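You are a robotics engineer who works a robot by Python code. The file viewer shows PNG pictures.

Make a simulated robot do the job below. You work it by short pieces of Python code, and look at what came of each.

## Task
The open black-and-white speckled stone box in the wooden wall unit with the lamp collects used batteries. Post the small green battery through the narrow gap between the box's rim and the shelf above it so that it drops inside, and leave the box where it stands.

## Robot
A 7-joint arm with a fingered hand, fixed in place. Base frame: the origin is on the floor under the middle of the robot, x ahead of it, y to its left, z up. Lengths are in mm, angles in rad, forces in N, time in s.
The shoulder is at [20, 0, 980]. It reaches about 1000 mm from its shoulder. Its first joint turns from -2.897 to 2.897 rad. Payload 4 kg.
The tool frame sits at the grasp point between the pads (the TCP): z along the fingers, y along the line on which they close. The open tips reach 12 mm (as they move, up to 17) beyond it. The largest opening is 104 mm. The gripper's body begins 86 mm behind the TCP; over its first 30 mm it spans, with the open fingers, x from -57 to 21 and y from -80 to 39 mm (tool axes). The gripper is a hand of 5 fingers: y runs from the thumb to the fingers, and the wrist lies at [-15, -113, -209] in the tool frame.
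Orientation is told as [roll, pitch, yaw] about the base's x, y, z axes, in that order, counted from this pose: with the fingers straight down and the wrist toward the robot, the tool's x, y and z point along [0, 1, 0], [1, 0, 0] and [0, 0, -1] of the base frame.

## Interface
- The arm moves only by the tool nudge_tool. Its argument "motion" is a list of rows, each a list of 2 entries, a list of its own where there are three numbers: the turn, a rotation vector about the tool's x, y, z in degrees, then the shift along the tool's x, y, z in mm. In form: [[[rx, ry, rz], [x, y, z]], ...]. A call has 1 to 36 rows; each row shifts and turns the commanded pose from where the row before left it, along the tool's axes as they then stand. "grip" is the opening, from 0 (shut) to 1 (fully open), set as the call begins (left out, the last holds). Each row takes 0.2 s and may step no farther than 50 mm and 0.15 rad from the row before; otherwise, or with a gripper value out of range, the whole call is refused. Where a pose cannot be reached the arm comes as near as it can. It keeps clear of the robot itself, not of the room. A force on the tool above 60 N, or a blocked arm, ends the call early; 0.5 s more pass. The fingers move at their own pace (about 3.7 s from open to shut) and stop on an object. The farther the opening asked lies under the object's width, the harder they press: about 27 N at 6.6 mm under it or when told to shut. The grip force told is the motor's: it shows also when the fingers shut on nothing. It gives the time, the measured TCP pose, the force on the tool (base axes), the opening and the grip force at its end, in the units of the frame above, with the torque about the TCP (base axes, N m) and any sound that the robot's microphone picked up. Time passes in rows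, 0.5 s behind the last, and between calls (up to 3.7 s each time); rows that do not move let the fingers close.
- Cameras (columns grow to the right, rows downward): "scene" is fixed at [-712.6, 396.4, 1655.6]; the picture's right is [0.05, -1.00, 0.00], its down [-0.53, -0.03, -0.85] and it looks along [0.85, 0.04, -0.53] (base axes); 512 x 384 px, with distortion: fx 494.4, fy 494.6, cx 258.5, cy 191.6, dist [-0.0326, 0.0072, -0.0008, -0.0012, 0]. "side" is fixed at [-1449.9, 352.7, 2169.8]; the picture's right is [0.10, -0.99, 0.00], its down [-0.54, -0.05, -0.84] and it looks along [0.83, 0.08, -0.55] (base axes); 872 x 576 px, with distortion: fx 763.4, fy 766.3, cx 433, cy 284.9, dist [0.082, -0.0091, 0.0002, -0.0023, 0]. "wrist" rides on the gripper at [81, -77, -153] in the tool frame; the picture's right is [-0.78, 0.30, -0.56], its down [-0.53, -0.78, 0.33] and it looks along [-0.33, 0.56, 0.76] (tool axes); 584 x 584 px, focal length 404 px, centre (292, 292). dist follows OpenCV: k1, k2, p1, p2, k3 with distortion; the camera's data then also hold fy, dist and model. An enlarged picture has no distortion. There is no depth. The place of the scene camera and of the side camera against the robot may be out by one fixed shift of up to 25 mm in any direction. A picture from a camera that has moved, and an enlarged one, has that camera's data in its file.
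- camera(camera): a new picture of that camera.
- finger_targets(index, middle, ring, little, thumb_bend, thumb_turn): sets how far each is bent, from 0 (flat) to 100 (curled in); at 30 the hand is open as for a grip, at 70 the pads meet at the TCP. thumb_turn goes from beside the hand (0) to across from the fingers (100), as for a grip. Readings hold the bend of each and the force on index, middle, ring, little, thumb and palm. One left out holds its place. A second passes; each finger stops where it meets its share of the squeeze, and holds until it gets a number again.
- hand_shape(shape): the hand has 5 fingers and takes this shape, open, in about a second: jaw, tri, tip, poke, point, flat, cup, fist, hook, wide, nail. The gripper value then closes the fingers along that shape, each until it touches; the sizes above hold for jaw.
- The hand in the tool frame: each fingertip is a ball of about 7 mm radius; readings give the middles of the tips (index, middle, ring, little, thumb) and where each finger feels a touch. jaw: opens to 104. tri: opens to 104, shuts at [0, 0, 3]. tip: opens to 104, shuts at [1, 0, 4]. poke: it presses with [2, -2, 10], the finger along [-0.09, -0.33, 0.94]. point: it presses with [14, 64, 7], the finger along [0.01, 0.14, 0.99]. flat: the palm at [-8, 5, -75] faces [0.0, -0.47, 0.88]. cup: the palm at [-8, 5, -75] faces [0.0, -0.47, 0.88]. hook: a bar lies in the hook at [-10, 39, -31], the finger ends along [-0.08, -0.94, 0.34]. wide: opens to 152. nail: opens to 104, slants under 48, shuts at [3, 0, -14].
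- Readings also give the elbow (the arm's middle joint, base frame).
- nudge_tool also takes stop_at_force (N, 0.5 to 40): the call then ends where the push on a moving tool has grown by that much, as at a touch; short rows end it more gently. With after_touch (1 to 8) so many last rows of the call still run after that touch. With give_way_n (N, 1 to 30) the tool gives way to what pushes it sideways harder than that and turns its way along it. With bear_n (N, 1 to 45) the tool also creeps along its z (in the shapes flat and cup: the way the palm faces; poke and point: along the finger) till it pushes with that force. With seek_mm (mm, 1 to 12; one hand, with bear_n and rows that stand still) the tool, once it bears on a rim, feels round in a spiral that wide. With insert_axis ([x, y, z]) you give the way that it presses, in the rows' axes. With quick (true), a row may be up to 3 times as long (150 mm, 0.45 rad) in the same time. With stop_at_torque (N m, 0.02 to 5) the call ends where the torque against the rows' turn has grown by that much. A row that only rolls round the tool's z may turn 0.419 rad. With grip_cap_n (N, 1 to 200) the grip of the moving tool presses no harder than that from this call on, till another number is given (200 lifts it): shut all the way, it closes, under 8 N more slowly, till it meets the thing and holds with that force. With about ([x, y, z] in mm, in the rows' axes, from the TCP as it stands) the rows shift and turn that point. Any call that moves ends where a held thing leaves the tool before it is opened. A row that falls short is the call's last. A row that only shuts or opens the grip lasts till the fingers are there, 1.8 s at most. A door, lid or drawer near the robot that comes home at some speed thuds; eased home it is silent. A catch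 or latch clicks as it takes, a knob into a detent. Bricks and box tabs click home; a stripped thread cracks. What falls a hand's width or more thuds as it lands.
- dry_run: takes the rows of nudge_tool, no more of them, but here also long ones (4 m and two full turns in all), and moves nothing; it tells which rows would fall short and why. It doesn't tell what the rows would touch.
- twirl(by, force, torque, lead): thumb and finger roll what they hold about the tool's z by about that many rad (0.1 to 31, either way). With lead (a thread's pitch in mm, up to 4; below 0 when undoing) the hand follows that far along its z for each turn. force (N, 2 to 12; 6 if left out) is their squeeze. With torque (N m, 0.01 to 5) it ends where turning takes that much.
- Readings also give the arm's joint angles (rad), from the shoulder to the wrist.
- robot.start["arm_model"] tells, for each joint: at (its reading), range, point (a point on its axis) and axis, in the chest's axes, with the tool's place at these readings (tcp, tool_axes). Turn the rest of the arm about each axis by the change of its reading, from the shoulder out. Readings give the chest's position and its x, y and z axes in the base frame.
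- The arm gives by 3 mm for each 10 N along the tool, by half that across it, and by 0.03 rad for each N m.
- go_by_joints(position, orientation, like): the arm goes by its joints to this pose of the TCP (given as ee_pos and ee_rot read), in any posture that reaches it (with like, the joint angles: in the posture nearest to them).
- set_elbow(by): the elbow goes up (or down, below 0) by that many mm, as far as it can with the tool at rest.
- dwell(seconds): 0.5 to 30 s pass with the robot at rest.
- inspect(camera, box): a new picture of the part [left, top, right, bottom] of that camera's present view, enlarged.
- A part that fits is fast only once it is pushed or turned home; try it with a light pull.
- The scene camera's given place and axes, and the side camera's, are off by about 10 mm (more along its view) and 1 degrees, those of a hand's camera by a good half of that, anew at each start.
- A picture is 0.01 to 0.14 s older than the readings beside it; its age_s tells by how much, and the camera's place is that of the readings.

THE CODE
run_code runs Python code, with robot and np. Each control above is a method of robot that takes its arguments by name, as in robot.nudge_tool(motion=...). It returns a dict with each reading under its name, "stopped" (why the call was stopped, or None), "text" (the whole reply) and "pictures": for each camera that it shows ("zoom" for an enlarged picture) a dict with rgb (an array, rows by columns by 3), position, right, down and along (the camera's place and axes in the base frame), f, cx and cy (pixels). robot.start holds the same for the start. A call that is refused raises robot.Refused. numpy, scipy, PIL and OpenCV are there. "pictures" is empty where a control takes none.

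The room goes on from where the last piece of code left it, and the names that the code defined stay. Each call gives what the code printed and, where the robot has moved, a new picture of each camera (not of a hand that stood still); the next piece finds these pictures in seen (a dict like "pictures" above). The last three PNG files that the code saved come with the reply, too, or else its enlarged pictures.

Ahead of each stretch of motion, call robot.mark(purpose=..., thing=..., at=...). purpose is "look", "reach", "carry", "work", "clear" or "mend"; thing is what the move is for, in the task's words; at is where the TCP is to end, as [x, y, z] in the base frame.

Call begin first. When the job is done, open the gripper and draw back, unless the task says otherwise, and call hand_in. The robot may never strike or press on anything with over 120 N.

Request:
begin()

```text
The code runs in /workdir/runs/start0.
clock: 0.0
ee_pos: [154.3, 404.0, 1134.0]
ee_rot: [-0.001, 0.0, 0.001]
ft_force: [-0.4, -0.2, -0.2]
moment: [0.02, -0.01, 0.02]
opening: 103.6
finger_force: 0.0
shape: jaw
bend: [30.0, 30.0, 30.0, 30.0, 30.0, 97.0]
finger forces: [0.1, 0.1, 0.0, 0.0, 0.0, 0.0]
fingertips: [[6.1, 58.1, 3.0], [-11.1, 58.9, 3.9], [-28.5, 59.3, 0.0], [-42.5, 56.6, -19.8], [-0.6, -58.7, 2.1]]
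joint angles: [-1.504, 0.024, 0.014, 1.59, -0.648, 1.504, 1.555]
elbow: [19.0, 9.1, 1361.7]
chest position: [1.1, 0.6, 979.6]
chest axes: [[1.0, 0.0, 0.0], [0.0, 1.0, 0.0], [0.0, 0.0, 1.0]]
at 0 s; pictures: scene, wrist, side
```

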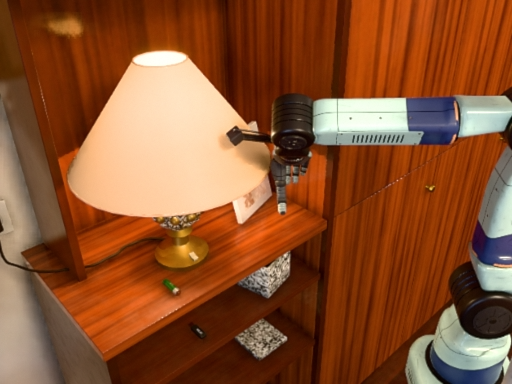

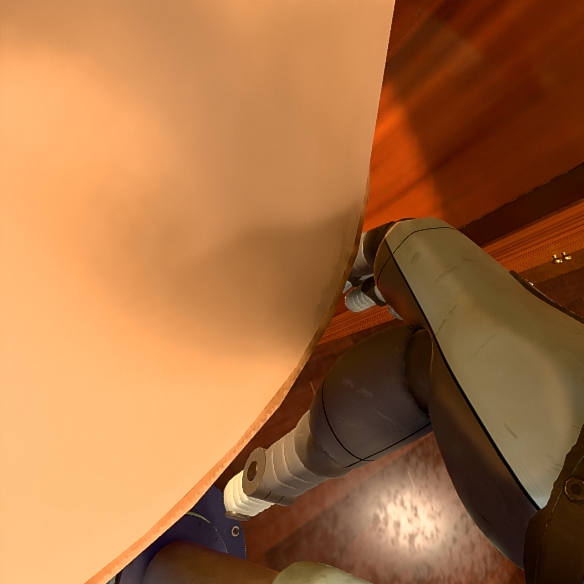

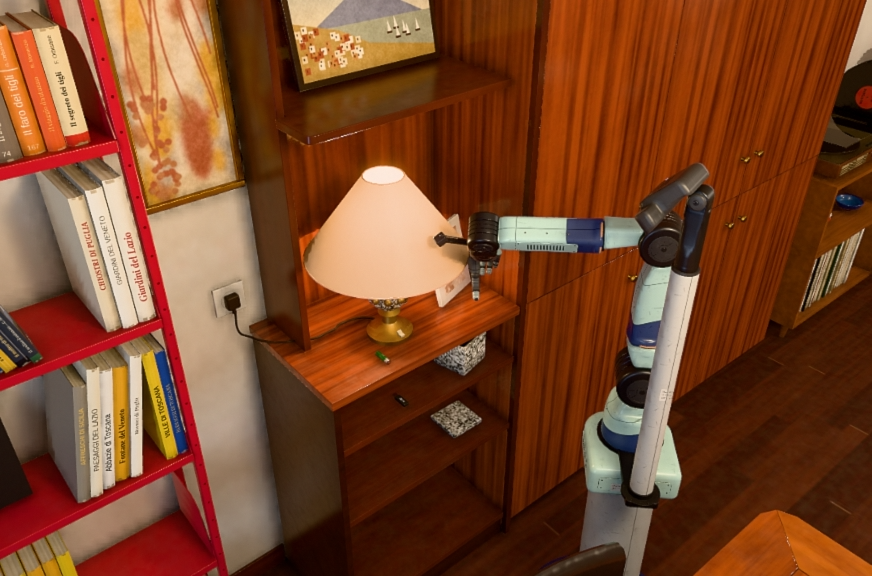

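```python
print(robot.start.keys())
print(robot.start['arm_model'])
for k,v in robot.start['pictures'].items():
    print(k,{a:b for a,b in v.items() if a!='rgb'})
from PIL import Image
r1=robot.inspect(camera='scene',box=[130,250,230,350])
r2=robot.inspect(camera='scene',box=[220,225,320,325])
r3=robot.inspect(camera='side',box=[350,290,530,450])
for r in (r1,r2,r3):
    print(r['text'])
    print({a:b for a,b in r['pictures']['zoom'].items() if a!='rgb'}, r['pictures']['zoom']['rgb'].shape)
```

```text
dict_keys(['stopped', 'text', 'clock', 'ee_pos', 'ee_rot', 'ft_force', 'moment', 'opening', 'finger_force', 'shape', 'bend', 'finger forces', 'fingertips', 'joint angles', 'elbow', 'chest position', 'chest axes', 'pictures', 'arm_model'])
{'at': [-1.505, 0.02531, 0.01309, 1.5893, -0.64664, 1.50412, 1.55509], 'range': [[-2.86234, 2.86234], [-1.46608, 2.05949], [-2.56563, 2.56563], [0.03491, 2.6529], [-2.86234, 2.86234], [-2.00713, 2.00713], [-3.00197, 3.00197]], 'point': [[20.0, 0.0, -190.0], [20.0, 0.0, 0.0], [20.2, 2.9, 114.0], [20.6, 9.6, 379.9], [27.0, 130.9, 374.6], [40.6, 388.7, 363.3], [82.8, 388.7, 307.4]], 'axis': [[0.0, 0.0, -1.0], [-0.9978, 0.0658, 0.0], [0.0017, 0.0252, 0.9997], [-0.9986, 0.0527, 0.0003], [0.0526, 0.9977, -0.0437], [-0.7986, 0.0158, -0.6017], [0.6018, 0.0, -0.7987]], 'slides': [False, False, False, False, False, False, False], 'tcp': [154.1, 403.7, 154.1], 'tool_axes': [[0.0, 1.0, 0.0], [1.0, 0.0, 0.0], [0.0, 0.0, -1.0]]}
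scene {'position': array([-712.6,  396.4, 1655.6]), 'right': array([ 0.0526, -0.9986,  0.    ]), 'down': array([-0.5269, -0.0277, -0.8495]), 'along': array([ 0.8483,  0.0447, -0.5276]), 'f': 494.4, 'cx': 258.5, 'cy': 191.6, 'fy': 494.6, 'dist': array([-0.0326,  0.0072, -0.0008, -0.0012,  0.    ]), 'model': 'radial', 'age_s': 0.081}
wrist {'position': array([  76.7,  485.9, 1286. ]), 'right': array([ 0.2955, -0.7753,  0.5582]), 'down': array([-0.7763, -0.5354, -0.3327]), 'along': array([ 0.5569, -0.3351, -0.7601]), 'f': 404.5, 'cx': 292.0, 'cy': 292.0, 'age_s': 0.087}
side {'position': array([-1449.9,   352.7,  2169.8]), 'right': array([ 0.0995, -0.995 ,  0.    ]), 'down': array([-0.5435, -0.0544, -0.8376]), 'along': array([ 0.8335,  0.0834, -0.5462]), 'f': 763.4, 'cx': 433.0, 'cy': 284.9, 'fy': 766.3, 'dist': array([ 0.082 , -0.0091,  0.0002, -0.0023,  0.    ]), 'model': 'radial', 'age_s': 0.103}
3.81 times; it has an f, cx and cy of its own
{'position': array([-712.6,  396.4, 1655.6]), 'right': array([ 0.0526, -0.9986,  0.    ]), 'down': array([-0.5269, -0.0277, -0.8495]), 'along': array([ 0.8483,  0.0447, -0.5276]), 'f': 1884.0, 'cx': 556.1, 'cy': -222.7, 'age_s': 0.081} (384, 512, 3)
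3.82 times; it has an f, cx and cy of its own
{'position': array([-712.6,  396.4, 1655.6]), 'right': array([ 0.0526, -0.9986,  0.    ]), 'down': array([-0.5269, -0.0277, -0.8495]), 'along': array([ 0.8483,  0.0447, -0.5276]), 'f': 1890.2, 'cx': 211.5, 'cy': -127.9, 'age_s': 0.081} (384, 512, 3)
3.63 times; it has an f, cx and cy of its own
{'position': array([-1449.9,   352.7,  2169.8]), 'right': array([ 0.0995, -0.995 ,  0.    ]), 'down': array([-0.5435, -0.0544, -0.8376]), 'along': array([ 0.8335,  0.0834, -0.5462]), 'f': 2774.6, 'cx': 410.3, 'cy': -18.5, 'age_s': 0.103} (577, 872, 3)
at 0 s; pictures: 002_zoom.png, 003_zoom.png, 004_zoom.png
```

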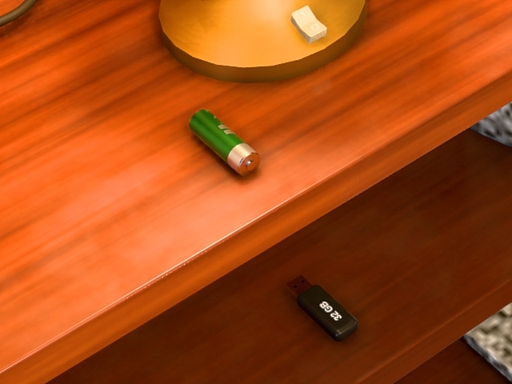

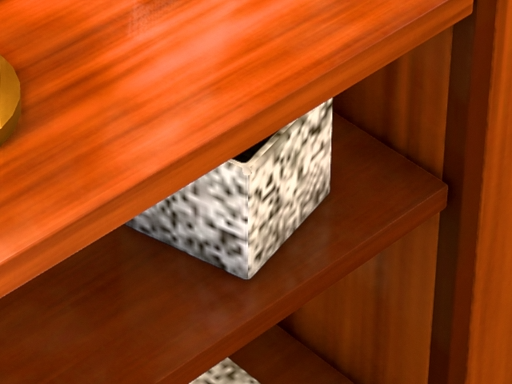

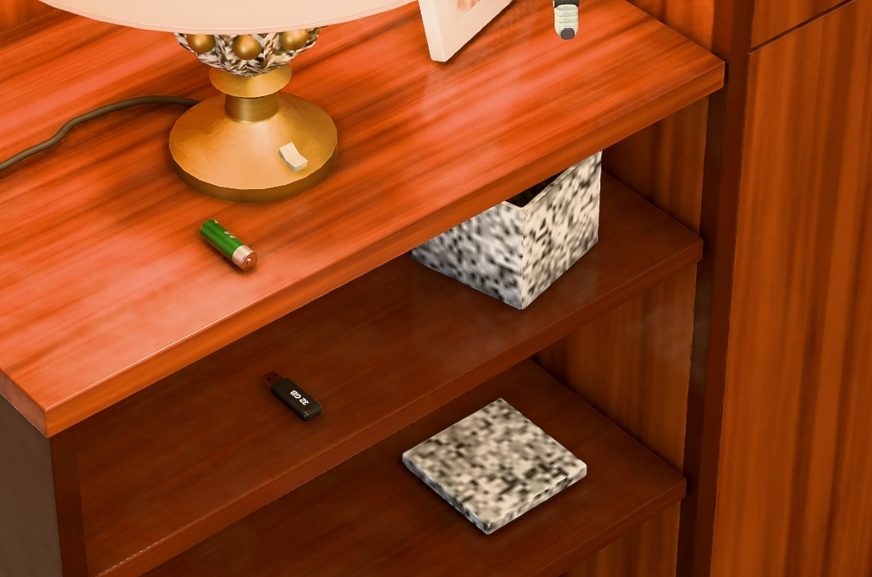

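```python
import cv2, pickle
Z={}
Z['sc_bat']=r1['pictures']['zoom'];Z['sc_box']=r2['pictures']['zoom'];Z['sd_all']=r3['pictures']['zoom']
def zoom(name,cam,box):
    r=robot.inspect(camera=cam,box=box); Z[name]=r['pictures']['zoom']
    print(name,{a:b for a,b in Z[name].items() if a in('f','cx','cy')},Z[name]['rgb'].shape)
zoom('sd_low','side',[260,380,560,576])
zoom('sd_box','side',[410,290,550,385])
zoom('sd_lamp','side',[280,150,560,340])
```

```text
sd_low {'f': 2229.9, 'cx': 501.7, 'cy': -267.1} (577, 872, 3)
sd_box {'f': 4662.8, 'cx': 149.1, 'cy': -31.0} (577, 872, 3)
sd_lamp {'f': 2332.4, 'cx': 474.8, 'cy': 409.5} (577, 872, 3)
at 0 s; pictures: 005_zoom.png, 006_zoom.png, 007_zoom.png
```

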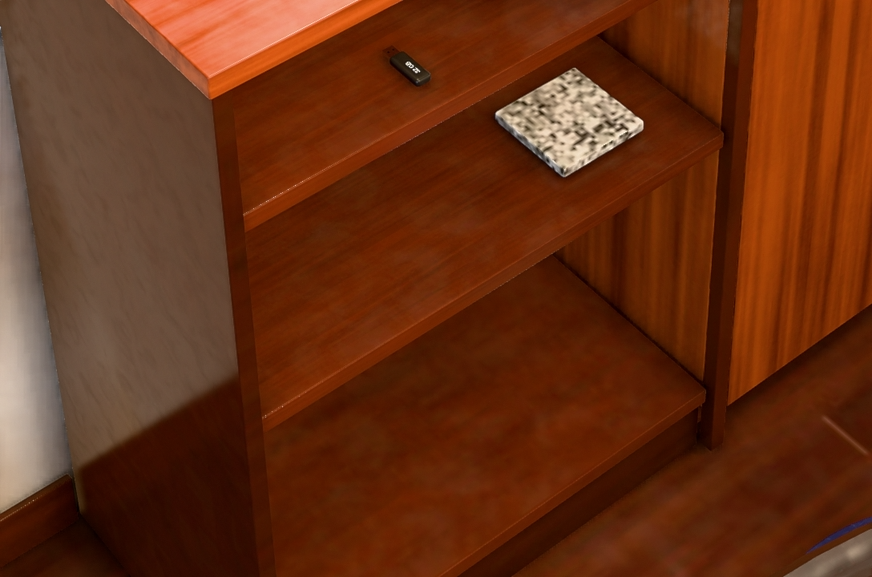

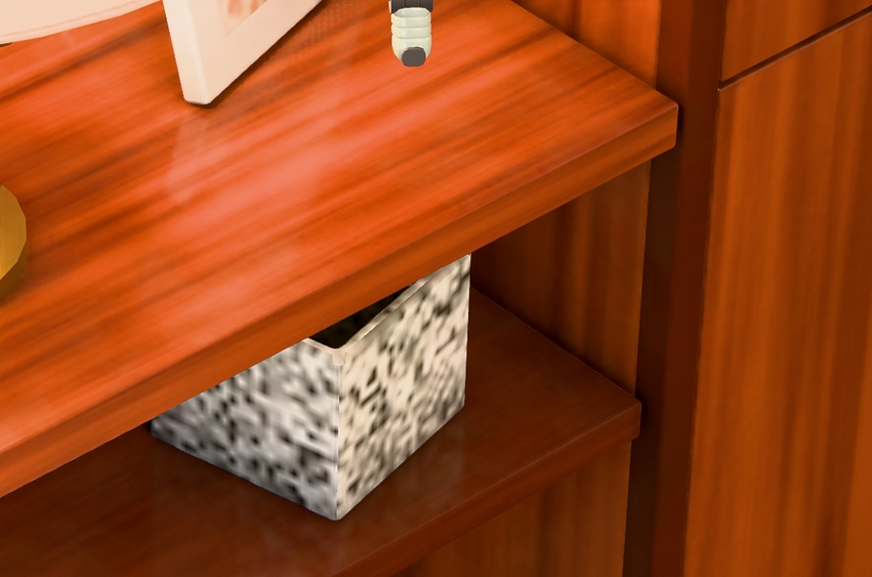

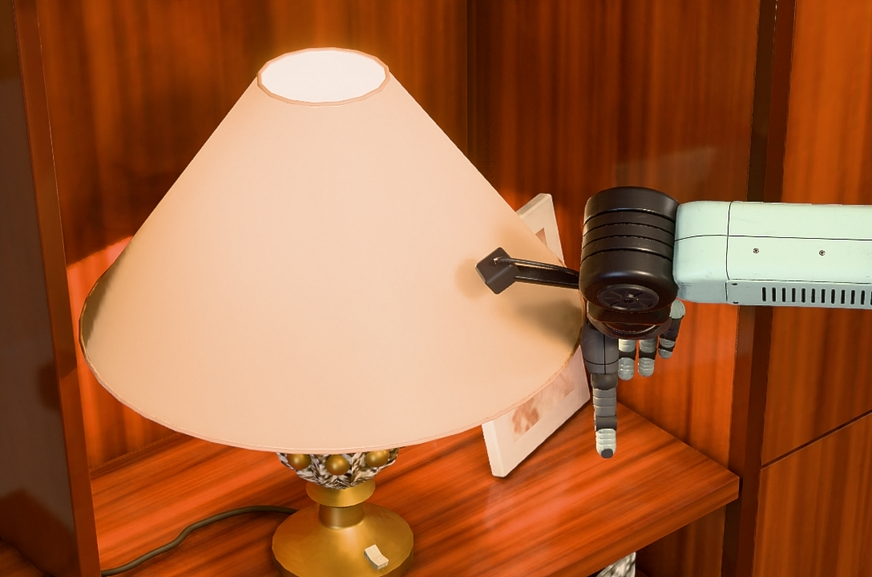

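```python
S0=robot.start['pictures']
def ray(c,u,v):
    if 'dist' in c:
        K=np.array([[c['f'],0,c['cx']],[0,c.get('fy',c['f']),c['cy']],[0,0,1]])
        x,y=cv2.undistortPoints(np.array([[[u,v]]],float),K,np.array(c['dist'],float))[0,0]
    else:
        x,y=(u-c['cx'])/c['f'],(v-c['cy'])/c['f']
    d=np.array(c['along'])+x*np.array(c['right'])+y*np.array(c['down'])
    return np.array(c['position'],float),d/np.linalg.norm(d)
def atz(c,u,v,z):
    p,d=ray(c,u,v); return p+d*(z-p[2])/d[2]
def proj(c,P):
    P=np.atleast_2d(np.array(P,float))-c['position']
    q=np.stack([P@c['right'],P@c['down'],P@c['along']],1)
    if 'dist' in c:
        K=np.array([[c['f'],0,c['cx']],[0,c.get('fy',c['f']),c['cy']],[0,0,1]])
        return cv2.projectPoints(q,np.zeros(3),np.zeros(3),K,np.array(c['dist'],float))[0][:,0]
    return np.stack([c['cx']+c['f']*q[:,0]/q[:,2],c['cy']+c['f']*q[:,1]/q[:,2]],1)
def tri(rs):
    A=np.zeros((3,3));b=np.zeros(3)
    for p,d in rs:
        M=np.eye(3)-np.outer(d,d);A+=M;b+=M@p
    X=np.linalg.solve(A,b)
    return X,[round(float(np.linalg.norm(np.cross(X-p,d))),1) for p,d in rs]
def vert(c,u,v,xy):
    p,d=ray(c,u,v); t=((np.array(xy[:2])-p[:2])@d[:2])/(d[:2]@d[:2]); return p+t*d
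np.set_printoptions(precision=1,suppress=True)
F=atz(Z['sd_low'],712,449,0);print('foot',F)
for n,(u,v) in dict(top=(677,105),topb=(676,146),sh=(640,403),shb=(639,435)).items(): print(n,vert(Z['sd_box'],u,v,F))
print('thumb tip proj',proj(Z['sd_box'],[154.3-58.7,404-.6,1134-2.1]),proj(S0['scene'],[154.3-58.7,404-.6,1134-2.1]))
print('bat',tri([ray(Z['sc_bat'],250,163),ray(Z['sd_all'],249,261)]))
print('boxcorner',tri([ray(Z['sc_box'],248,279),ray(Z['sd_box'],337,520)]))
print('shelfcorner',tri([ray(Z['sc_box'],447,186),ray(Z['sd_box'],640,403)]))
zoom('sc_thumb','scene',[240,140,340,240])
zoom('sc_left','scene',[10,230,200,384])
zoom('sd_left','side',[235,300,400,430])
```

```text
foot [329.1 278.4   0. ]
top [329.4 286.5 944.9]
topb [329.3 285.6 921.9]
sh [329.6 293.5 769.9]
shb [329.5 292.8 750.3]
thumb tip proj [[408.2  35.7]] [[276.7 201.3]]
bat (array([ 10.7, 602.1, 970.5]), [9.8, 9.8])
boxcorner (array([ 39. , 420. , 928.8]), [3.8, 3.8])
shelfcorner (array([131. , 301.9, 923.3]), [2.9, 2.9])
sc_thumb {'f': 1896.3, 'cx': 134.8, 'cy': 198.0} (384, 512, 3)
sc_left {'f': 1214.3, 'cx': 636.2, 'cy': -94.4} (384, 512, 3)
sd_left {'f': 3410.9, 'cx': 948.4, 'cy': -66.8} (577, 872, 3)
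at 0 s; pictures: 008_zoom.png, 009_zoom.png, 010_zoom.png
```

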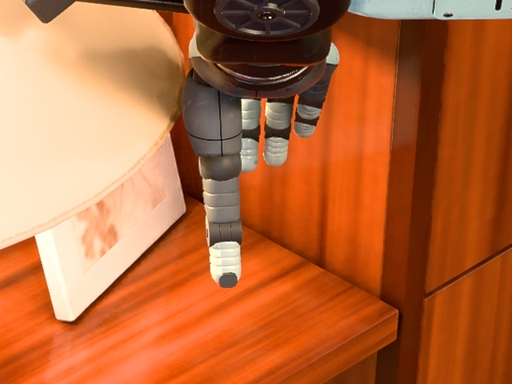

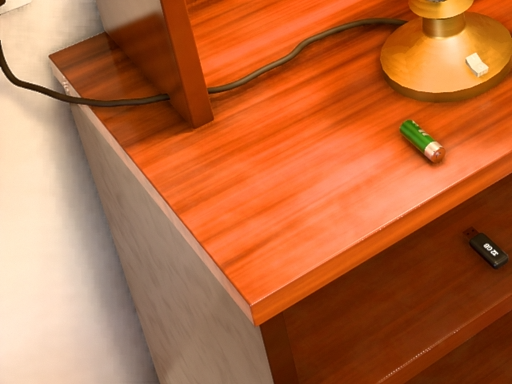

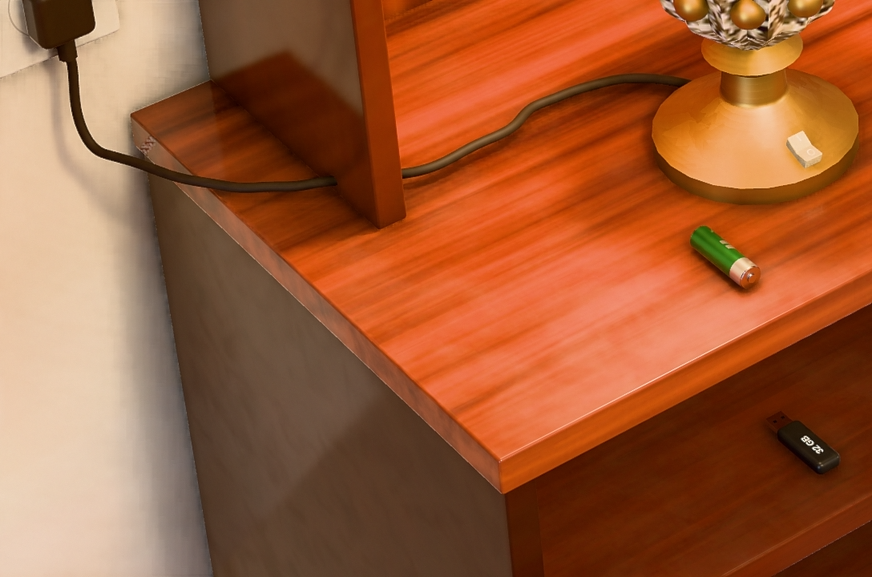

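```python
zoom('w_a','wrist',[300,100,584,384])
zoom('w_b','wrist',[290,200,430,360])
zoom('sd_r','side',[560,120,872,330])
```

```text
w_a {'f': 831.8, 'cx': -16.5, 'cy': 394.8} (584, 584, 3)
w_b {'f': 1476.5, 'cx': 43.8, 'cy': 335.8} (584, 584, 3)
sd_r {'f': 2114.9, 'cx': -334.6, 'cy': 452.7} (577, 872, 3)
at 0 s; pictures: 011_zoom.png, 012_zoom.png, 013_zoom.png
```

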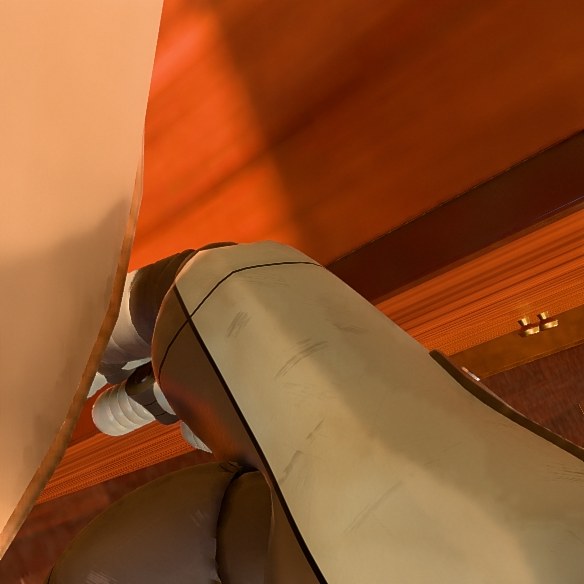

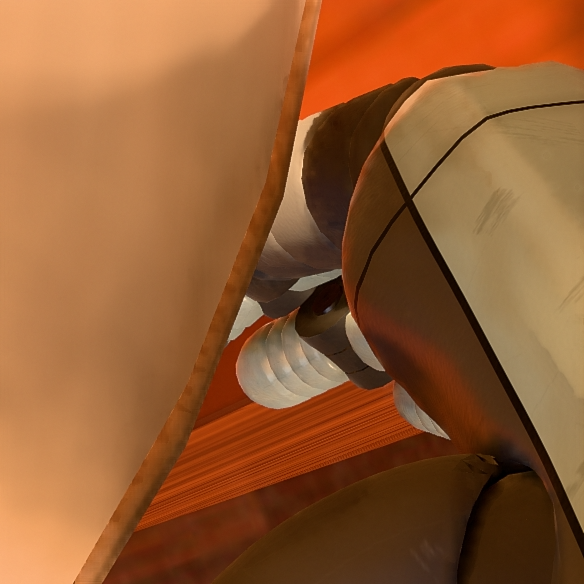

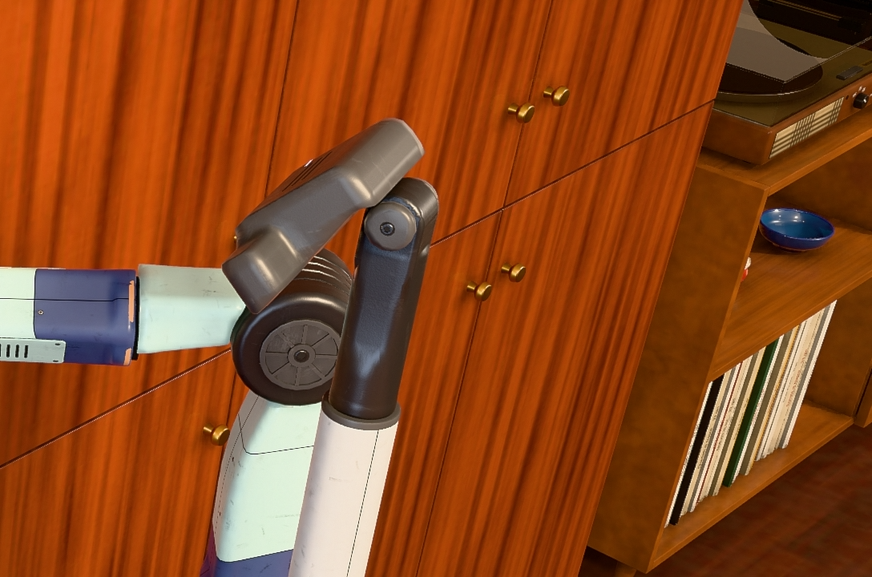

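```python
zoom('sc_r','scene',[330,70,512,260])
zoom('sc_base','scene',[380,230,512,384])
zoom('sd_base','side',[520,330,760,576])
```

```text
sc_r {'f': 989.0, 'cx': -11.2, 'cy': 245.4} (384, 512, 3)
sc_base {'f': 1210.6, 'cx': -128.4, 'cy': -94.3} (384, 512, 3)
sd_base {'f': 1819.1, 'cx': -51.9, 'cy': -105.7} (577, 872, 3)
at 0 s; pictures: 014_zoom.png, 015_zoom.png, 016_zoom.png
```

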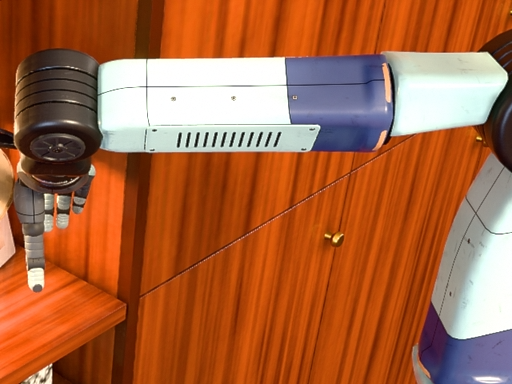

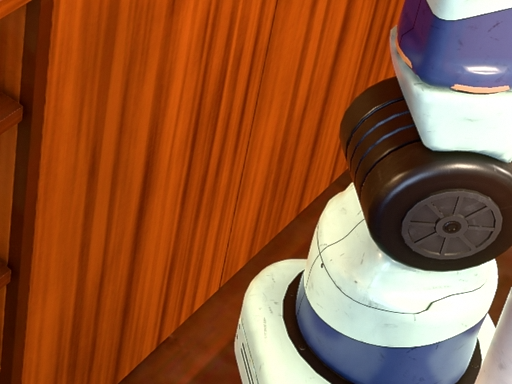

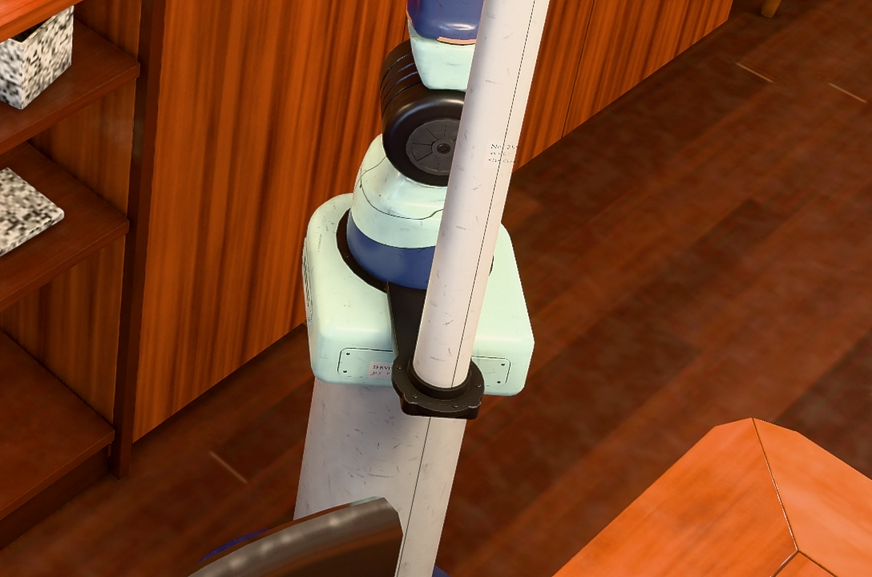

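```python
from scipy.optimize import least_squares
from scipy.spatial.transform import Rotation as Rot
AM=robot.start['arm_model']
JP=np.array(AM['point'])+[0,0,980];JA=np.array(AM['axis']);JA/=np.linalg.norm(JA,axis=1)[:,None];Q0=np.array(AM['at'])
def camname(n): return {'sc':'scene','sd':'side','w':'wrist'}[n.split('_')[0]]
def corr(c,rv,dp,local=False):
    c=dict(c);B=np.stack([c['right'],c['down'],c['along']],1)
    R=B@Rot.from_rotvec(np.radians(rv)).as_matrix()
    c['right'],c['down'],c['along']=R.T
    c['position']=np.array(c['position'])+B@np.array(dp)
    return c
class Pm:
    def __init__(s): s.n={};s.x0=[];s.sig=[]
    def add(s,k,v,sig=1e4):
        v=np.atleast_1d(v).astype(float);s.n[k]=slice(len(s.x0),len(s.x0)+len(v));s.x0+=list(v);s.sig+=list(np.broadcast_to(sig,v.shape))
    def get(s,x): return {k:(x[i] if i.stop-i.start>1 else x[i][0]) for k,i in s.n.items()}
pm=Pm()
for c in('scene','side'): pm.add(c+'r',[0,0,0],.7);pm.add(c+'p',[0,0,0],[7,7,12])
pm.add('wristr',[0,0,0],.4);pm.add('wristp',[0,0,0],[3.5,3.5,5])
pm.add('shift',[0,0,0],11)
for k,v in dict(O=[329,286],yaw=132,zt=945,th=22,W=600,D=400,z1=770,th1=19,a1=0,n1=0,z2=570,fa=0,fn=-15,pn=15,box=[170,50],byaw=0,bw=110,bd=110,bh=100,so=70,eo=60,wo=50,zk=870,nk=-40).items(): pm.add(k,v)
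def U(p,a,n,z):
    y=np.radians(p['yaw']);A=np.array([np.cos(y),np.sin(y)]);N=np.array([A[1],-A[0]])
    return np.r_[p['O']+a*A+n*N,z]
def BX(p,i,j,z):
    y=np.radians(p['byaw']);e1=np.array([-np.cos(y),np.sin(y)]);e2=np.array([np.sin(y),np.cos(y)])
    q=p['box']+e1*i*p['bw']+e2*j*p['bd'];return U(p,q[0],q[1],z)
def C(p,name):
    cn=camname(name);c=corr(Z[name],p[cn+'r'],p[cn+'p'])
    if cn!='wrist': c['position']=c['position']+p['shift']
    return c
OBS=[]
def ob(f,sig=1.,**k):
    for n,uv in k.items(): OBS.append((f,n,np.array(uv,float),sig))
def free(name,x0,sig=1.,**k):
    pm.add(name,x0);ob(lambda p:p[name],sig,**k)
def onz(name,x0,zf,sig=1.,**k):
    pm.add(name,x0);ob(lambda p:np.r_[p[name],zf(p)],sig,**k)
ob(lambda p:U(p,0,0,p['zt']),sd_box=(677,105),sc_thumb=(398,311))
ob(lambda p:U(p,0,0,p['zt']-p['th']),sd_box=(676,146),sc_thumb=(397,338),sc_box=(472,12))
ob(lambda p:U(p,p['W'],0,p['zt']),sd_left=(501,461),sc_left=(251,305))
ob(lambda p:U(p,p['W'],0,p['zt']-p['th']),sd_left=(503,492),sc_left=(255,325))
ob(lambda p:U(p,p['W'],p['D'],p['zt']),sd_left=(132,114),sc_left=(49,55))
ob(lambda p:U(p,p['a1'],p['n1'],p['z1']),sd_box=(640,403),sc_box=(447,186))
ob(lambda p:U(p,p['a1'],p['n1'],p['z1']-p['th1']),sd_box=(639,435),sc_box=(446,207))
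ob(lambda p:U(p,p['a1'],p['n1'],p['z2']),sd_all=(686,480))
ob(lambda p:U(p,0,p['fn'],0),2,sd_low=(712,449))
ob(lambda p:BX(p,0,0,p['z1']),sd_box=(337,520),sc_box=(248,279))
ob(lambda p:BX(p,0,0,p['z1']+p['bh']),sd_box=(337,355),sc_box=(247,167))
ob(lambda p:BX(p,1,0,p['z1']),sd_box=(465,404),sc_box=(330,192))
ob(lambda p:BX(p,0,1,p['z1']),sd_box=(151,433))
ob(lambda p:JP[1]+JA[1]*p['so'],sd_base=(443,148),sc_base=(451,227))
ob(lambda p:JP[3]+JA[3]*p['eo'],sd_r=(301,355))
ob(lambda p:JP[5]+JA[5]*p['wo'],sd_lamp=(626,297),sc_thumb=(267,13))
T0=np.array(robot.start['ee_pos']);R0=np.array([[0,1,0],[1,0,0],[0,0,-1.]]).T
ft=np.array(robot.start['fingertips'])@R0.T+T0
ob(lambda p:ft[4],2,sd_box=(411,48),sc_thumb=(226,272))
ob(lambda p:ft[2],2,sd_lamp=(646,368),sc_thumb=(275,155),w_b=(270,372))
ob(lambda p:ft[1],2,sd_lamp=(626,372))
free('s1',[0,280,1380],sd_lamp=(756,251),sc_r=(174,98))
free('s2',[0,240,1380],sd_lamp=(822,253),sc_r=(234,98))
free('s3',[0,200,1380],sd_r=(40,312),sc_r=(295,98))
onz('batp',[50,600],lambda p:p['zt']+7,sc_bat=(250,163),sd_all=(249,261),sd_left=(752,278))
onz('post',[50,800],lambda p:p['zt'],sc_left=(195,127),sd_left=(380,227))
onz('frame',[250,450],lambda p:p['zt'],sc_thumb=(72,321),sd_box=(207,104))
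onz('usb',[100,560],lambda p:p['z1']+8,sc_bat=(330,310),sd_all=(299,399))
for k,v in dict(k1=-350,k2=-1000,k3=-1080).items(): pm.add(k,v)
ob(lambda p:U(p,p['k1'],p['nk'],p['zk']),sd_r=(221,436),sc_r=(338,239))
ob(lambda p:U(p,p['k2'],p['nk'],p['zk']),sd_r=(484,292))
ob(lambda p:U(p,p['k3'],p['nk'],p['zk']),sd_r=(518,273))
LIN=[]
def line(f,sig=1.,**k):
    for n,uvs in k.items():
        for uv in uvs: LIN.append((f,n,np.array(uv,float),sig))
line(lambda p:(U(p,0,p['pn'],700),U(p,0,p['pn'],1200)),2,w_a=[(327,265),(584,131)],sd_box=[(659,0),(657,86),(637,380)],sc_thumb=[(400,22),(382,298)])
line(lambda p:(U(p,0,p['fn'],700),U(p,0,p['fn'],1200)),3,w_a=[(375,303),(584,201)],sd_box=[(699,0),(660,570)])
pm.add('zl',950);pm.add('nl',-15)
line(lambda p:(U(p,0,p['nl'],p['zl']),U(p,-1000,p['nl'],p['zl'])),1,sd_r=[(0,467),(230,348),(503,208),(714,100)],sc_r=[(141,296),(351,173)])
EXTRA=[lambda p:(p['nl']-p['fn'])/8,lambda p:(p['nk']-p['nl']+22)/5]
def res(x,show=False):
    p=pm.get(x);cs={};r=[]
    def cam(n):
        if n not in cs: cs[n]=C(p,n)
        return cs[n]
    def sg(n,s):
        f0={'scene':494,'side':763,'wrist':404}[camname(n)];return s*max(1,.45*Z[n]['f']/f0)
    for f,n,uv,s in OBS:
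        e=(proj(cam(n),f(p))[0]-uv)/sg(n,s);r+=list(e)
        if show and np.abs(e).max()>2: print(n,uv,e)
    for f,n,uv,s in LIN:
        c=cam(n);A,B=f(p);o,d=ray(c,*uv);m=np.cross(A-o,B-o);m/=np.linalg.norm(m)
        e=(m@d)*c['f']/sg(n,s);r.append(e)
        if show and abs(e)>2: print('L',n,uv,e)
    r+=[f(p) for f in EXTRA]
    return np.r_[r,(x-np.array(pm.x0))/np.array(pm.sig)]
def solve(keys=None):
    global P,SOL
    SOL=least_squares(res,np.array(pm.x0),loss='soft_l1',f_scale=2,x_scale='jac');P=pm.get(SOL.x);res(SOL.x,True)
    sd=pm.get(np.sqrt(np.diag(np.linalg.inv(SOL.jac.T@SOL.jac))));print('cost',SOL.cost)
    for k in (keys or P): print(k,np.round(P[k],2),'+-',np.round(sd[k],1))
solve()
```

```text
cost 11.406979696273984
scener [0.5 0.1 0.5] +- [0.1 0.2 0.2]
scenep [-5.3 -3.8 -5.9] +- [5.1 4.9 7. ]
sider [-0.1  0.1  0.2] +- [0.1 0.2 0.2]
sidep [2.1 1.1 0.5] +- [5.5 5.  7.3]
wristr [0.2 0.2 0. ] +- [0.4 0.4 0.4]
wristp [ 5.1 -1.4 -1.6] +- [1.8 1.5 5. ]
shift [-0.5  7.4  8.4] +- [7.  6.3 6. ]
O [330.  286.4] +- [3.3 1.5]
yaw 135.01 +- 0.2
zt 948.05 +- 2.4
th 22.15 +- 0.9
W 626.16 +- 2.0
D 407.01 +- 2.3
z1 767.77 +- 8.2
th1 19.71 +- 1.7
a1 1.06 +- 7.5
n1 9.22 +- 6.5
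z2 503.96 +- 9.8
fa -0.0 +- 10000.0
fn -5.81 +- 1.7
pn 14.83 +- 1.4
box [172.5  37.7] +- [6.4 6.7]
byaw 13.3 +- 0.6
bw 108.13 +- 1.7
bd 108.44 +- 1.8
bh 98.1 +- 1.5
so 58.44 +- 2.8
eo 47.07 +- 3.5
wo 37.77 +- 1.3
zk 849.28 +- 7.9
nk -22.73 +- 6.5
s1 [   7.3  299.7 1366.6] +- [9.5 1.2 4.6]
s2 [   8.7  253.2 1366.5] +- [8.3 1.4 4. ]
s3 [   7.9  206.8 1367.8] +- [7.4 1.6 3.5]
batp [ 45.3 616.7] +- [3.3 1.4]
post [ 79.2 840.5] +- [3.9 2.1]
frame [310.5 502.8] +- [3.9 1.5]
usb [106.9 594.3] +- [8.4 2.1]
k1 -500.22 +- 11.4
k2 -1040.49 +- 14.5
k3 -1120.06 +- 15.1
zl 949.53 +- 6.9
nl -2.36 +- 6.4
at 0 s; pictures: none, as the robot has not moved
```

```python
zoom('sc_bat2','scene',[145,262,205,312])
zoom('sd_bat2','side',[340,315,440,380])
zoom('sc_lamp','scene',[50,40,290,230])
def toU(X,p=None):
    p=p or P;y=np.radians(p['yaw']);A=np.array([np.cos(y),np.sin(y)]);N=np.array([A[1],-A[0]]);X=np.array(X,float);d=X[...,:2]-p['O']
    return np.stack([d@A,d@N,X[...,2]],-1)
for n,e1,e2 in [('sc_bat',(249,163),(201,122)),('sd_left',(751,277),(703,238))]:
    a=atz(C(P,n),*e1,P['zt']+7);b=atz(C(P,n),*e2,P['zt']+7);print(n,a,b,np.linalg.norm(a-b),np.degrees(np.arctan2(*(b-a)[[1,0]])),toU(a),toU(b))
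```

```text
sc_bat2 {'f': 3771.1, 'cx': 894.2, 'cy': -537.5} (384, 512, 3)
sd_bat2 {'f': 6671.9, 'cx': 810.8, 'cy': -255.9} (577, 872, 3)
sc_lamp {'f': 993.2, 'cx': 434.9, 'cy': 306.2} (384, 512, 3)
sc_bat [ 45.7 617.2 955. ] [ 77.6 650.4 955. ] 46.04049013275032 46.09459892629881 [434.9  33.  955. ] [435.8  79.  955. ]
sd_left [ 45.5 616.9 955. ] [ 78.2 649.6 955. ] 46.22164009622176 44.97638487146028 [434.8  32.6 955. ] [434.8  78.9 955. ]
at 0 s; pictures: 017_zoom.png, 018_zoom.png, 019_zoom.png
```

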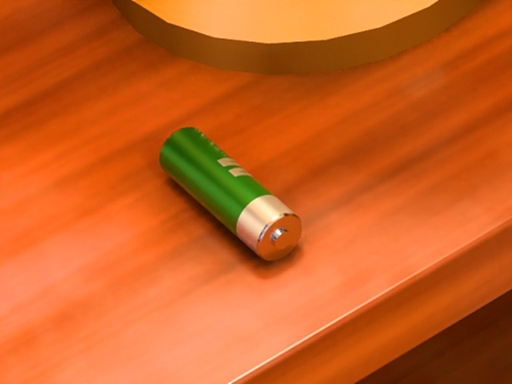

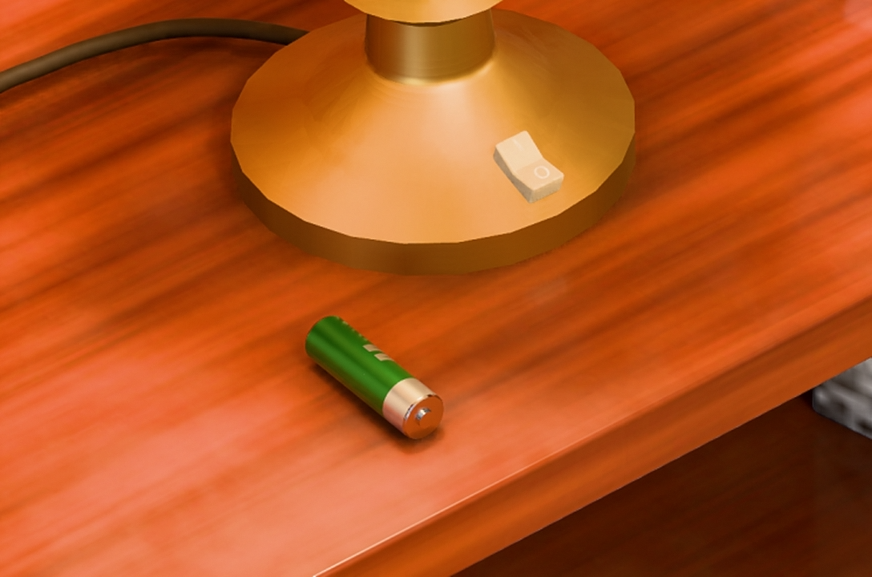

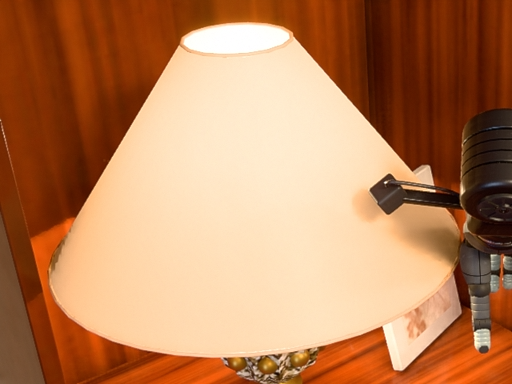

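```python
c=C(P,'sd_bat2')
pts=np.array([atz(c,u,v,P['zt']+12) for u,v in [(232,112),(231,140),(240,168),(262,194),(296,217),(341,234),(410,243),(470,241),(527,228),(595,192),(620,166),(634,138),(633,108),(620,76),(596,52),(560,30),(245,85),(270,60)]])
f=least_squares(lambda x:np.linalg.norm(pts[:,:2]-x[:2],axis=1)-x[2],[160,620,60]);print('base',f.x,np.abs(f.fun).max(),toU(np.r_[f.x[:2],0]))
LB=f.x
rim={'sd_lamp':[(80,335),(85,358),(98,381),(120,402),(150,420),(200,439),(260,450),(320,452),(400,446),(470,428),(530,398),(565,368),(579,342)],
'sc_lamp':[(48,280),(55,302),(75,322),(110,341),(160,353),(220,357),(290,352),(350,338),(400,316),(440,286),(458,260)],
'w_a':[(143,170),(132,250),(113,330),(70,440),(0,560)]}
Z['w_0']=S0['wrist'];rim['w_0']=[(105,583),(190,510),(265,425)]
def rr(x,names): return np.concatenate([[np.linalg.norm(atz(C(P,n),u,v,x[3])[:2]-x[:2])-x[2] for u,v in rim[n]] for n in names])
f=least_squares(rr,[160,620,190,1170],args=(list(rim),));print('rim',f.x,f.fun,toU(np.r_[f.x[:2],0]))
LS=f.x
print('top',vert(C(P,'sd_lamp'),323,76,LS),vert(C(P,'sc_lamp'),237,39,LS))
for n,e1,e2 in [('sc_bat2',(279,237),(181,151)),('sd_bat2',(423,416),(326,338))]:
    a=atz(C(P,n),*e1,P['zt']+7);b=atz(C(P,n),*e2,P['zt']+7);print(n,a,b,np.linalg.norm(a-b),np.degrees(np.arctan2(*(b-a)[[1,0]])),toU(a),toU(b))
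print('start',toU(T0),'cam',toU(S0['wrist']['position']),'shoulder',toU([20,0,980]))
```

```text
base [181.4 634.   61.8] 0.8095540726927908 [350.8 140.8   0. ]
rim [ 173.5  632.8  206.5 1199.8] [-1.2 -0.6  0.6  1.2  1.1  1.3  0.2 -1.8 -0.6 -0.4 -0.7  0.1 -1.1 -1.7
 -0.5 -0.3  1.2  0.8  0.2  1.1  1.1 -0.6 -1.5 -0.6  1.6  1.4  1.3  0.9
 -0.1 -2.  -0.6  0.1] [355.5 134.3   0. ]
top [ 173.5  633.  1410.4] [ 173.6  632.2 1409. ]
sc_bat2 [ 44.7 617.2 955. ] [ 78.2 651.2 955. ] 47.72940746393545 45.46421800684982 [435.6  32.2 955. ] [436.  80. 955.]
sd_bat2 [ 45.7 617.4 955. ] [ 79.2 651.1 955. ] 47.47919626550339 45.25439066529423 [435.   33.2 955. ] [435.2  80.6 955. ]
start [ 207.4  -41.  1134. ] cam [ 320.2  -38.  1286. ] shoulder [  16.7 -421.7  980. ]
at 0 s; pictures: none, as the robot has not moved
```

```python
robot.mark(purpose='reach',thing='small green battery',at=[float(v) for v in U(P,435,45,956)])
r=robot.hand_shape(shape='tip');print(r['text'])
zoom('sc_h1','scene',[240,130,340,230])
zoom('sd_h1','side',[430,210,550,310])
w=robot.camera(camera='wrist');Image.fromarray(w['pictures']['wrist']['rgb']).save('w.png')
Image.fromarray(Z['sc_h1']['rgb']).save('a.png');Image.fromarray(Z['sd_h1']['rgb']).save('b.png')
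```

```text
clock: 0.9
ee_pos: [154.3, 404.0, 1134.0]
ee_rot: [-0.001, 0.0, 0.001]
ft_force: [0.2, -0.8, 1.3]
moment: [0.02, -0.01, -0.02]
opening: 103.0
finger_force: 0.1
shape: tip
bend: [31.0, 90.0, 92.0, 92.0, 30.0, 97.0]
finger forces: [0.0, 0.0, 0.1, 0.0, 0.0, 0.0]
fingertips: [[1.1, 58.4, 3.1], [-9.6, -2.7, -42.7], [-25.4, -8.2, -50.2], [-36.4, -10.5, -54.6], [-0.6, -58.7, 2.1]]
joint angles: [-1.504, 0.026, 0.014, 1.588, -0.648, 1.504, 1.555]
elbow: [19.0, 9.1, 1361.7]
chest position: [1.1, 0.6, 979.6]
chest axes: [[1.0, 0.0, 0.0], [0.0, 1.0, 0.0], [0.0, 0.0, 1.0]]
sc_h1 {'f': 1896.3, 'cx': 134.8, 'cy': 236.2} (384, 512, 3)
sd_h1 {'f': 4425.9, 'cx': 105.7, 'cy': 432.2} (577, 872, 3)
at 1 s; pictures: scene, wrist, side, w.png, a.png, b.png
```

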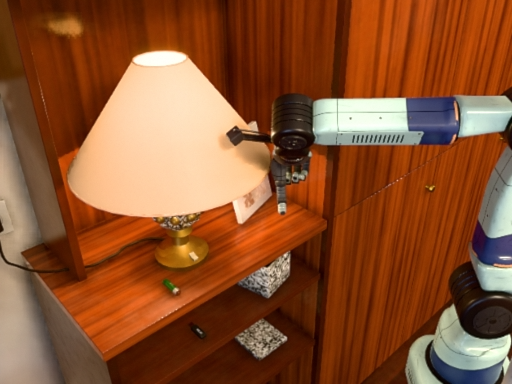

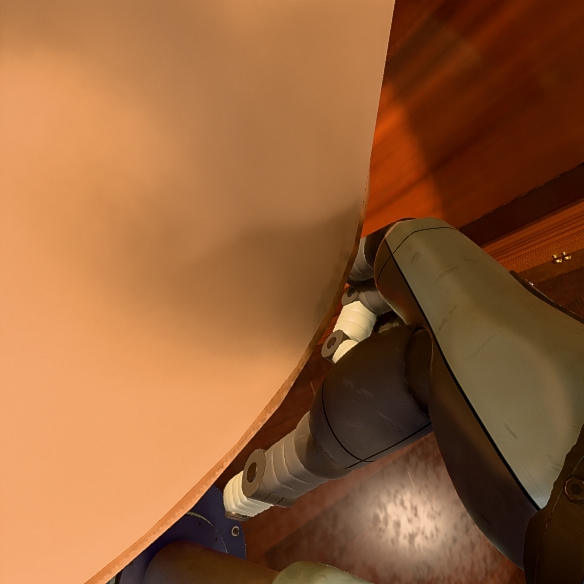

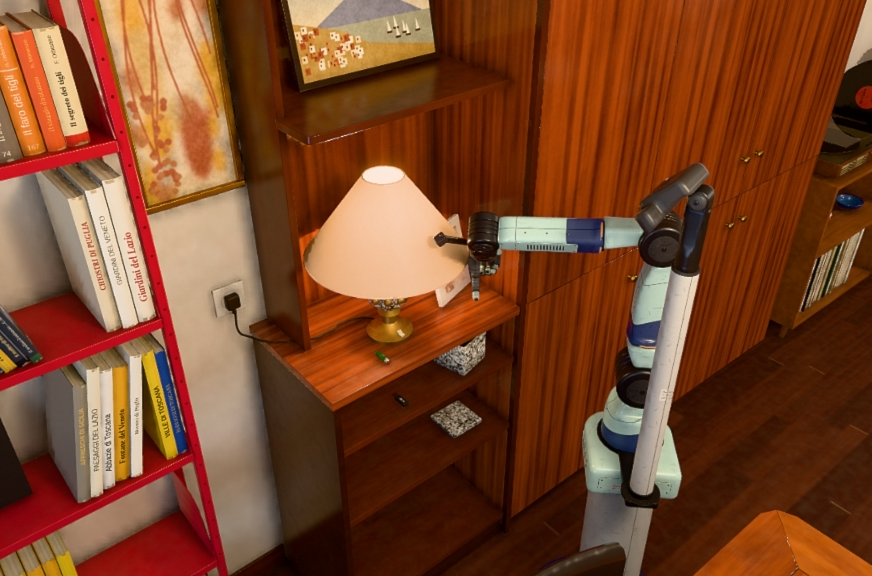

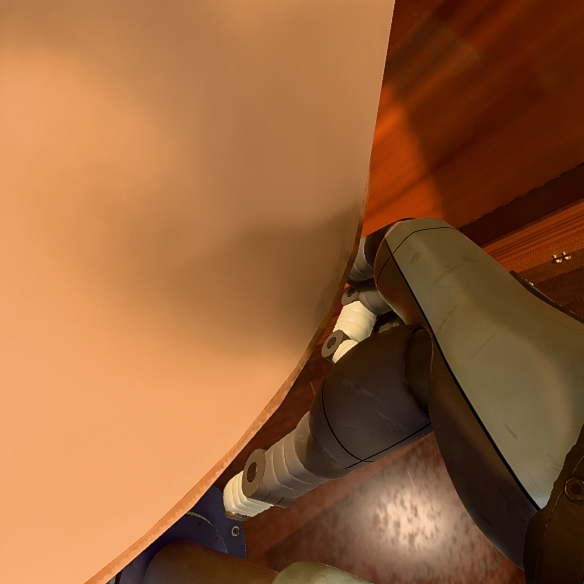

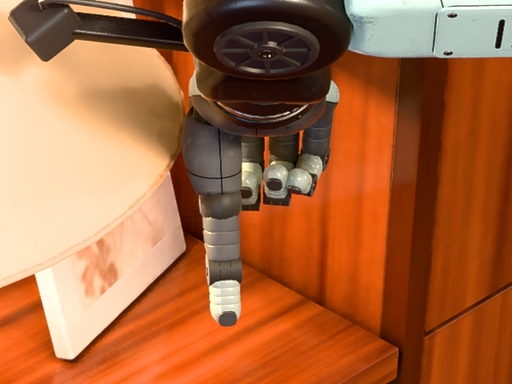

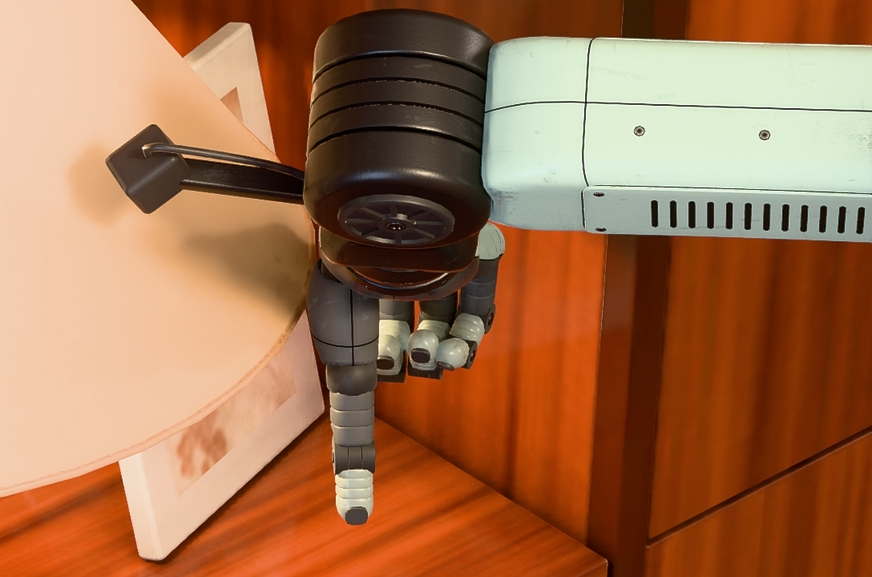

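```python
from scipy.interpolate import CubicSpline,PchipInterpolator
LAST=r
def Rof(rd): return Rot.from_euler('xyz',rd['ee_rot']).as_matrix()@R0
def RU(pitch,yaw=0,roll=0):
    # yaw: left of the unit's inward normal; pitch: below horizontal
    h=np.radians(P['yaw']-90+yaw);t=np.radians(pitch);n=np.array([np.cos(h),np.sin(h),0]);up=np.array([0,0,1.])
    z=n*np.cos(t)-up*np.sin(t);x=n*np.sin(t)+up*np.cos(t)
    return np.stack([x,np.cross(z,x),z],1)@Rot.from_rotvec([0,0,np.radians(roll)]).as_matrix()
CMD=[T0.copy(),Rof(r)]
def rows(poses,start=None):
    p,R=start or CMD;out=[]
    for q,S in poses:
        out.append([[float(v) for v in np.degrees(Rot.from_matrix(R.T@S).as_rotvec())],[float(v) for v in R.T@(q-p)]]);p,R=q,S
    return out
WR=np.array([-15,-113,-209.]);FA=np.array([0,.6018,.7987])
HS=[([81,-77,-153],28),([88,-88,-168],24),([50,-85,-165],16),(WR,62),(WR+FA*60,48),(WR+FA*100,42),([-15,-30,-105],40),([-15,0,-85],40),([0,-50,-80],24),([0,-58,-40],13),([0,-58,2],9),([2,25,-60],22),([1,50,-25],12),([1,58,3],9),([-35,20,-55],23),([-12,22,-25],13),([-28,20,-30],13)]
def elbow(w,sw=0):
    s=np.array([20,0,980.]);d=w-s;L=np.linalg.norm(d);u=d/L;v=np.array([0,0,1.])-u*u[2];v/=np.linalg.norm(v)
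    v=Rot.from_rotvec(u*sw).apply(v);return s+d/2+v*np.sqrt(max(0,380**2-L*L/4))
def segd(p,a,b):
    p,a,b=map(np.array,(p,a,b));t=np.clip((p-a)@(b-a)/((b-a)@(b-a)),0,1);return np.linalg.norm(p-a-t*(b-a))
def dshade(X):
    q=[np.linalg.norm(X[:2]-LS[:2]),X[2]];return min(segd(q,[LS[2],LS[3]],[52,1410]),segd(q,[0,LS[3]],[LS[2],LS[3]]))
def dbox(q,lo,hi): return np.linalg.norm(np.maximum(0,np.maximum(np.array(lo)-q,q-np.array(hi))))
def dfurn(X):
    q=toU(X);return min(dbox(q,[0,0,P['zt']-22],[P['W'],400,P['zt']]),dbox(q,[-2000,-8,0],[0,400,2200]),dbox(q,[0,0,P['z1']-20],[P['W'],400,P['z1']]))
def check(poses,sw=0):
    for i,(p,R) in enumerate(poses):
        hs=[(p+R@np.array(c,float),r_) for c,r_ in HS];w=p+R@WR;e=elbow(w,sw)
        arm=[(w+(e-w)*t,55) for t in np.linspace(.1,1,8)]
        print(i,toU(p),'shade hand %.0f arm %.0f | furn hand %.0f arm %.0f'%tuple(min(f(c)-r_ for c,r_ in s) for f in(dshade,dfurn) for s in(hs,arm)),'wrist',toU(w))
def spline(W,N,ease=True):
    W=np.array(W,float);d=np.diff(W,axis=0);s=np.r_[0,np.cumsum(np.sqrt((d[:,:3]**2).sum(1)+9*(d[:,3:]**2).sum(1)))];s/=s[-1]
    f=PchipInterpolator(s,W);t=np.arange(1,N+1)/N
    if ease: t=.35*t+.65*(3*t*t-2*t**3)
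    return [(U(P,*w[:3]),RU(*w[3:])) for w in f(t)]
u0=toU(T0);print(np.degrees(Rot.from_matrix(RU(90,45).T@R0).as_rotvec()))
path=spline([[*u0,90,45],[190,-90,1120,88,43],[240,-135,1065,72,30],[350,-105,1022,52,10],[435,-25,1012,42,0]],20)
check([tuple(CMD)]+path)
rw=rows(path);print(max(np.linalg.norm(x[0]) for x in rw),max(np.linalg.norm(x[1]) for x in rw))
d=robot.dry_run(motion=rw);print(d['text'])
```

```text
[-0. -0.  0.]
0 [ 207.4  -41.  1134. ] shade hand -1 arm 116 | furn hand 151 arm 234 wrist [ 276.7 -131.4 1343. ]
1 [ 202.1  -51.2 1132.2] shade hand 7 arm 124 | furn hand 149 arm 236 wrist [ 271.4 -141.7 1341.2]
2 [ 196.2  -64.7 1129.2] shade hand 17 arm 134 | furn hand 147 arm 240 wrist [ 265.1 -155.8 1338. ]
3 [ 191.4  -79.7 1124.6] shade hand 28 arm 145 | furn hand 144 arm 246 wrist [ 259.6 -171.9 1333.2]
4 [ 190.2  -93.2 1118.1] shade hand 37 arm 153 | furn hand 146 arm 254 wrist [ 257.3 -187.1 1326.3]
5 [ 195.3 -106.5 1107.8] shade hand 44 arm 159 | furn hand 154 arm 266 wrist [ 259.9 -204.7 1314.9]
6 [ 206.7 -119.9 1093.9] shade hand 50 arm 165 | furn hand 156 arm 281 wrist [ 268.  -225.4 1298.2]
7 [ 222.6 -130.4 1078.6] shade hand 55 arm 170 | furn hand 151 arm 299 wrist [ 281.3 -245.6 1278.5]
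8 [ 239.4 -135.  1065.4] shade hand 57 arm 171 | furn hand 146 arm 312 wrist [ 297.8 -259.5 1259.7]
9 [ 257.2 -133.6 1054.8] shade hand 57 arm 168 | furn hand 140 arm 320 wrist [ 317.7 -266.2 1243.1]
10 [ 278.1 -129.5 1044.7] shade hand 56 arm 164 | furn hand 133 arm 328 wrist [ 342.9 -270.  1225.7]
11 [ 300.7 -123.3 1035.7] shade hand 55 arm 159 | furn hand 125 arm 333 wrist [ 371.6 -270.7 1208.7]
12 [ 323.2 -115.8 1028.3] shade hand 55 arm 155 | furn hand 117 arm 329 wrist [ 401.3 -268.7 1193.2]
13 [ 344.1 -107.5 1023.1] shade hand 55 arm 152 | furn hand 110 arm 317 wrist [ 429.1 -264.5 1180.6]
14 [ 362.7  -98.2 1019.8] shade hand 56 arm 149 | furn hand 103 arm 306 wrist [ 453.8 -258.1 1170.9]
15 [ 379.8  -85.7 1017. ] shade hand 54 arm 144 | furn hand 93 arm 293 wrist [ 476.4 -247.7 1162.3]
16 [ 395.1  -71.5 1014.8] shade hand 50 arm 138 | furn hand 83 arm 278 wrist [ 496.7 -234.9 1155. ]
17 [ 408.5  -57.2 1013.3] shade hand 47 arm 132 | furn hand 73 arm 265 wrist [ 514.2 -221.5 1149.4]
18 [ 419.7  -44.1 1012.5] shade hand 44 arm 126 | furn hand 66 arm 253 wrist [ 528.7 -208.9 1145.2]
19 [ 428.7  -33.1 1012.1] shade hand 41 arm 121 | furn hand 60 arm 243 wrist [ 540.1 -198.3 1142.4]
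20 [ 435.  -25. 1012.] shade hand 39 arm 117 | furn hand 57 arm 236 wrist [ 548.  -190.4 1140.7]
6.004182648513638 25.074970477293682
every row is in reach
fingertips at the last pose, as now bent (base frame): [[48.0, 537.0, 1011.0], [-25.0, 551.0, 1035.0], [-39.0, 544.0, 1027.0], [-49.0, 537.0, 1023.0], [-36.0, 619.0, 1011.0]]
at 1 s; pictures: scene, wrist, side
```

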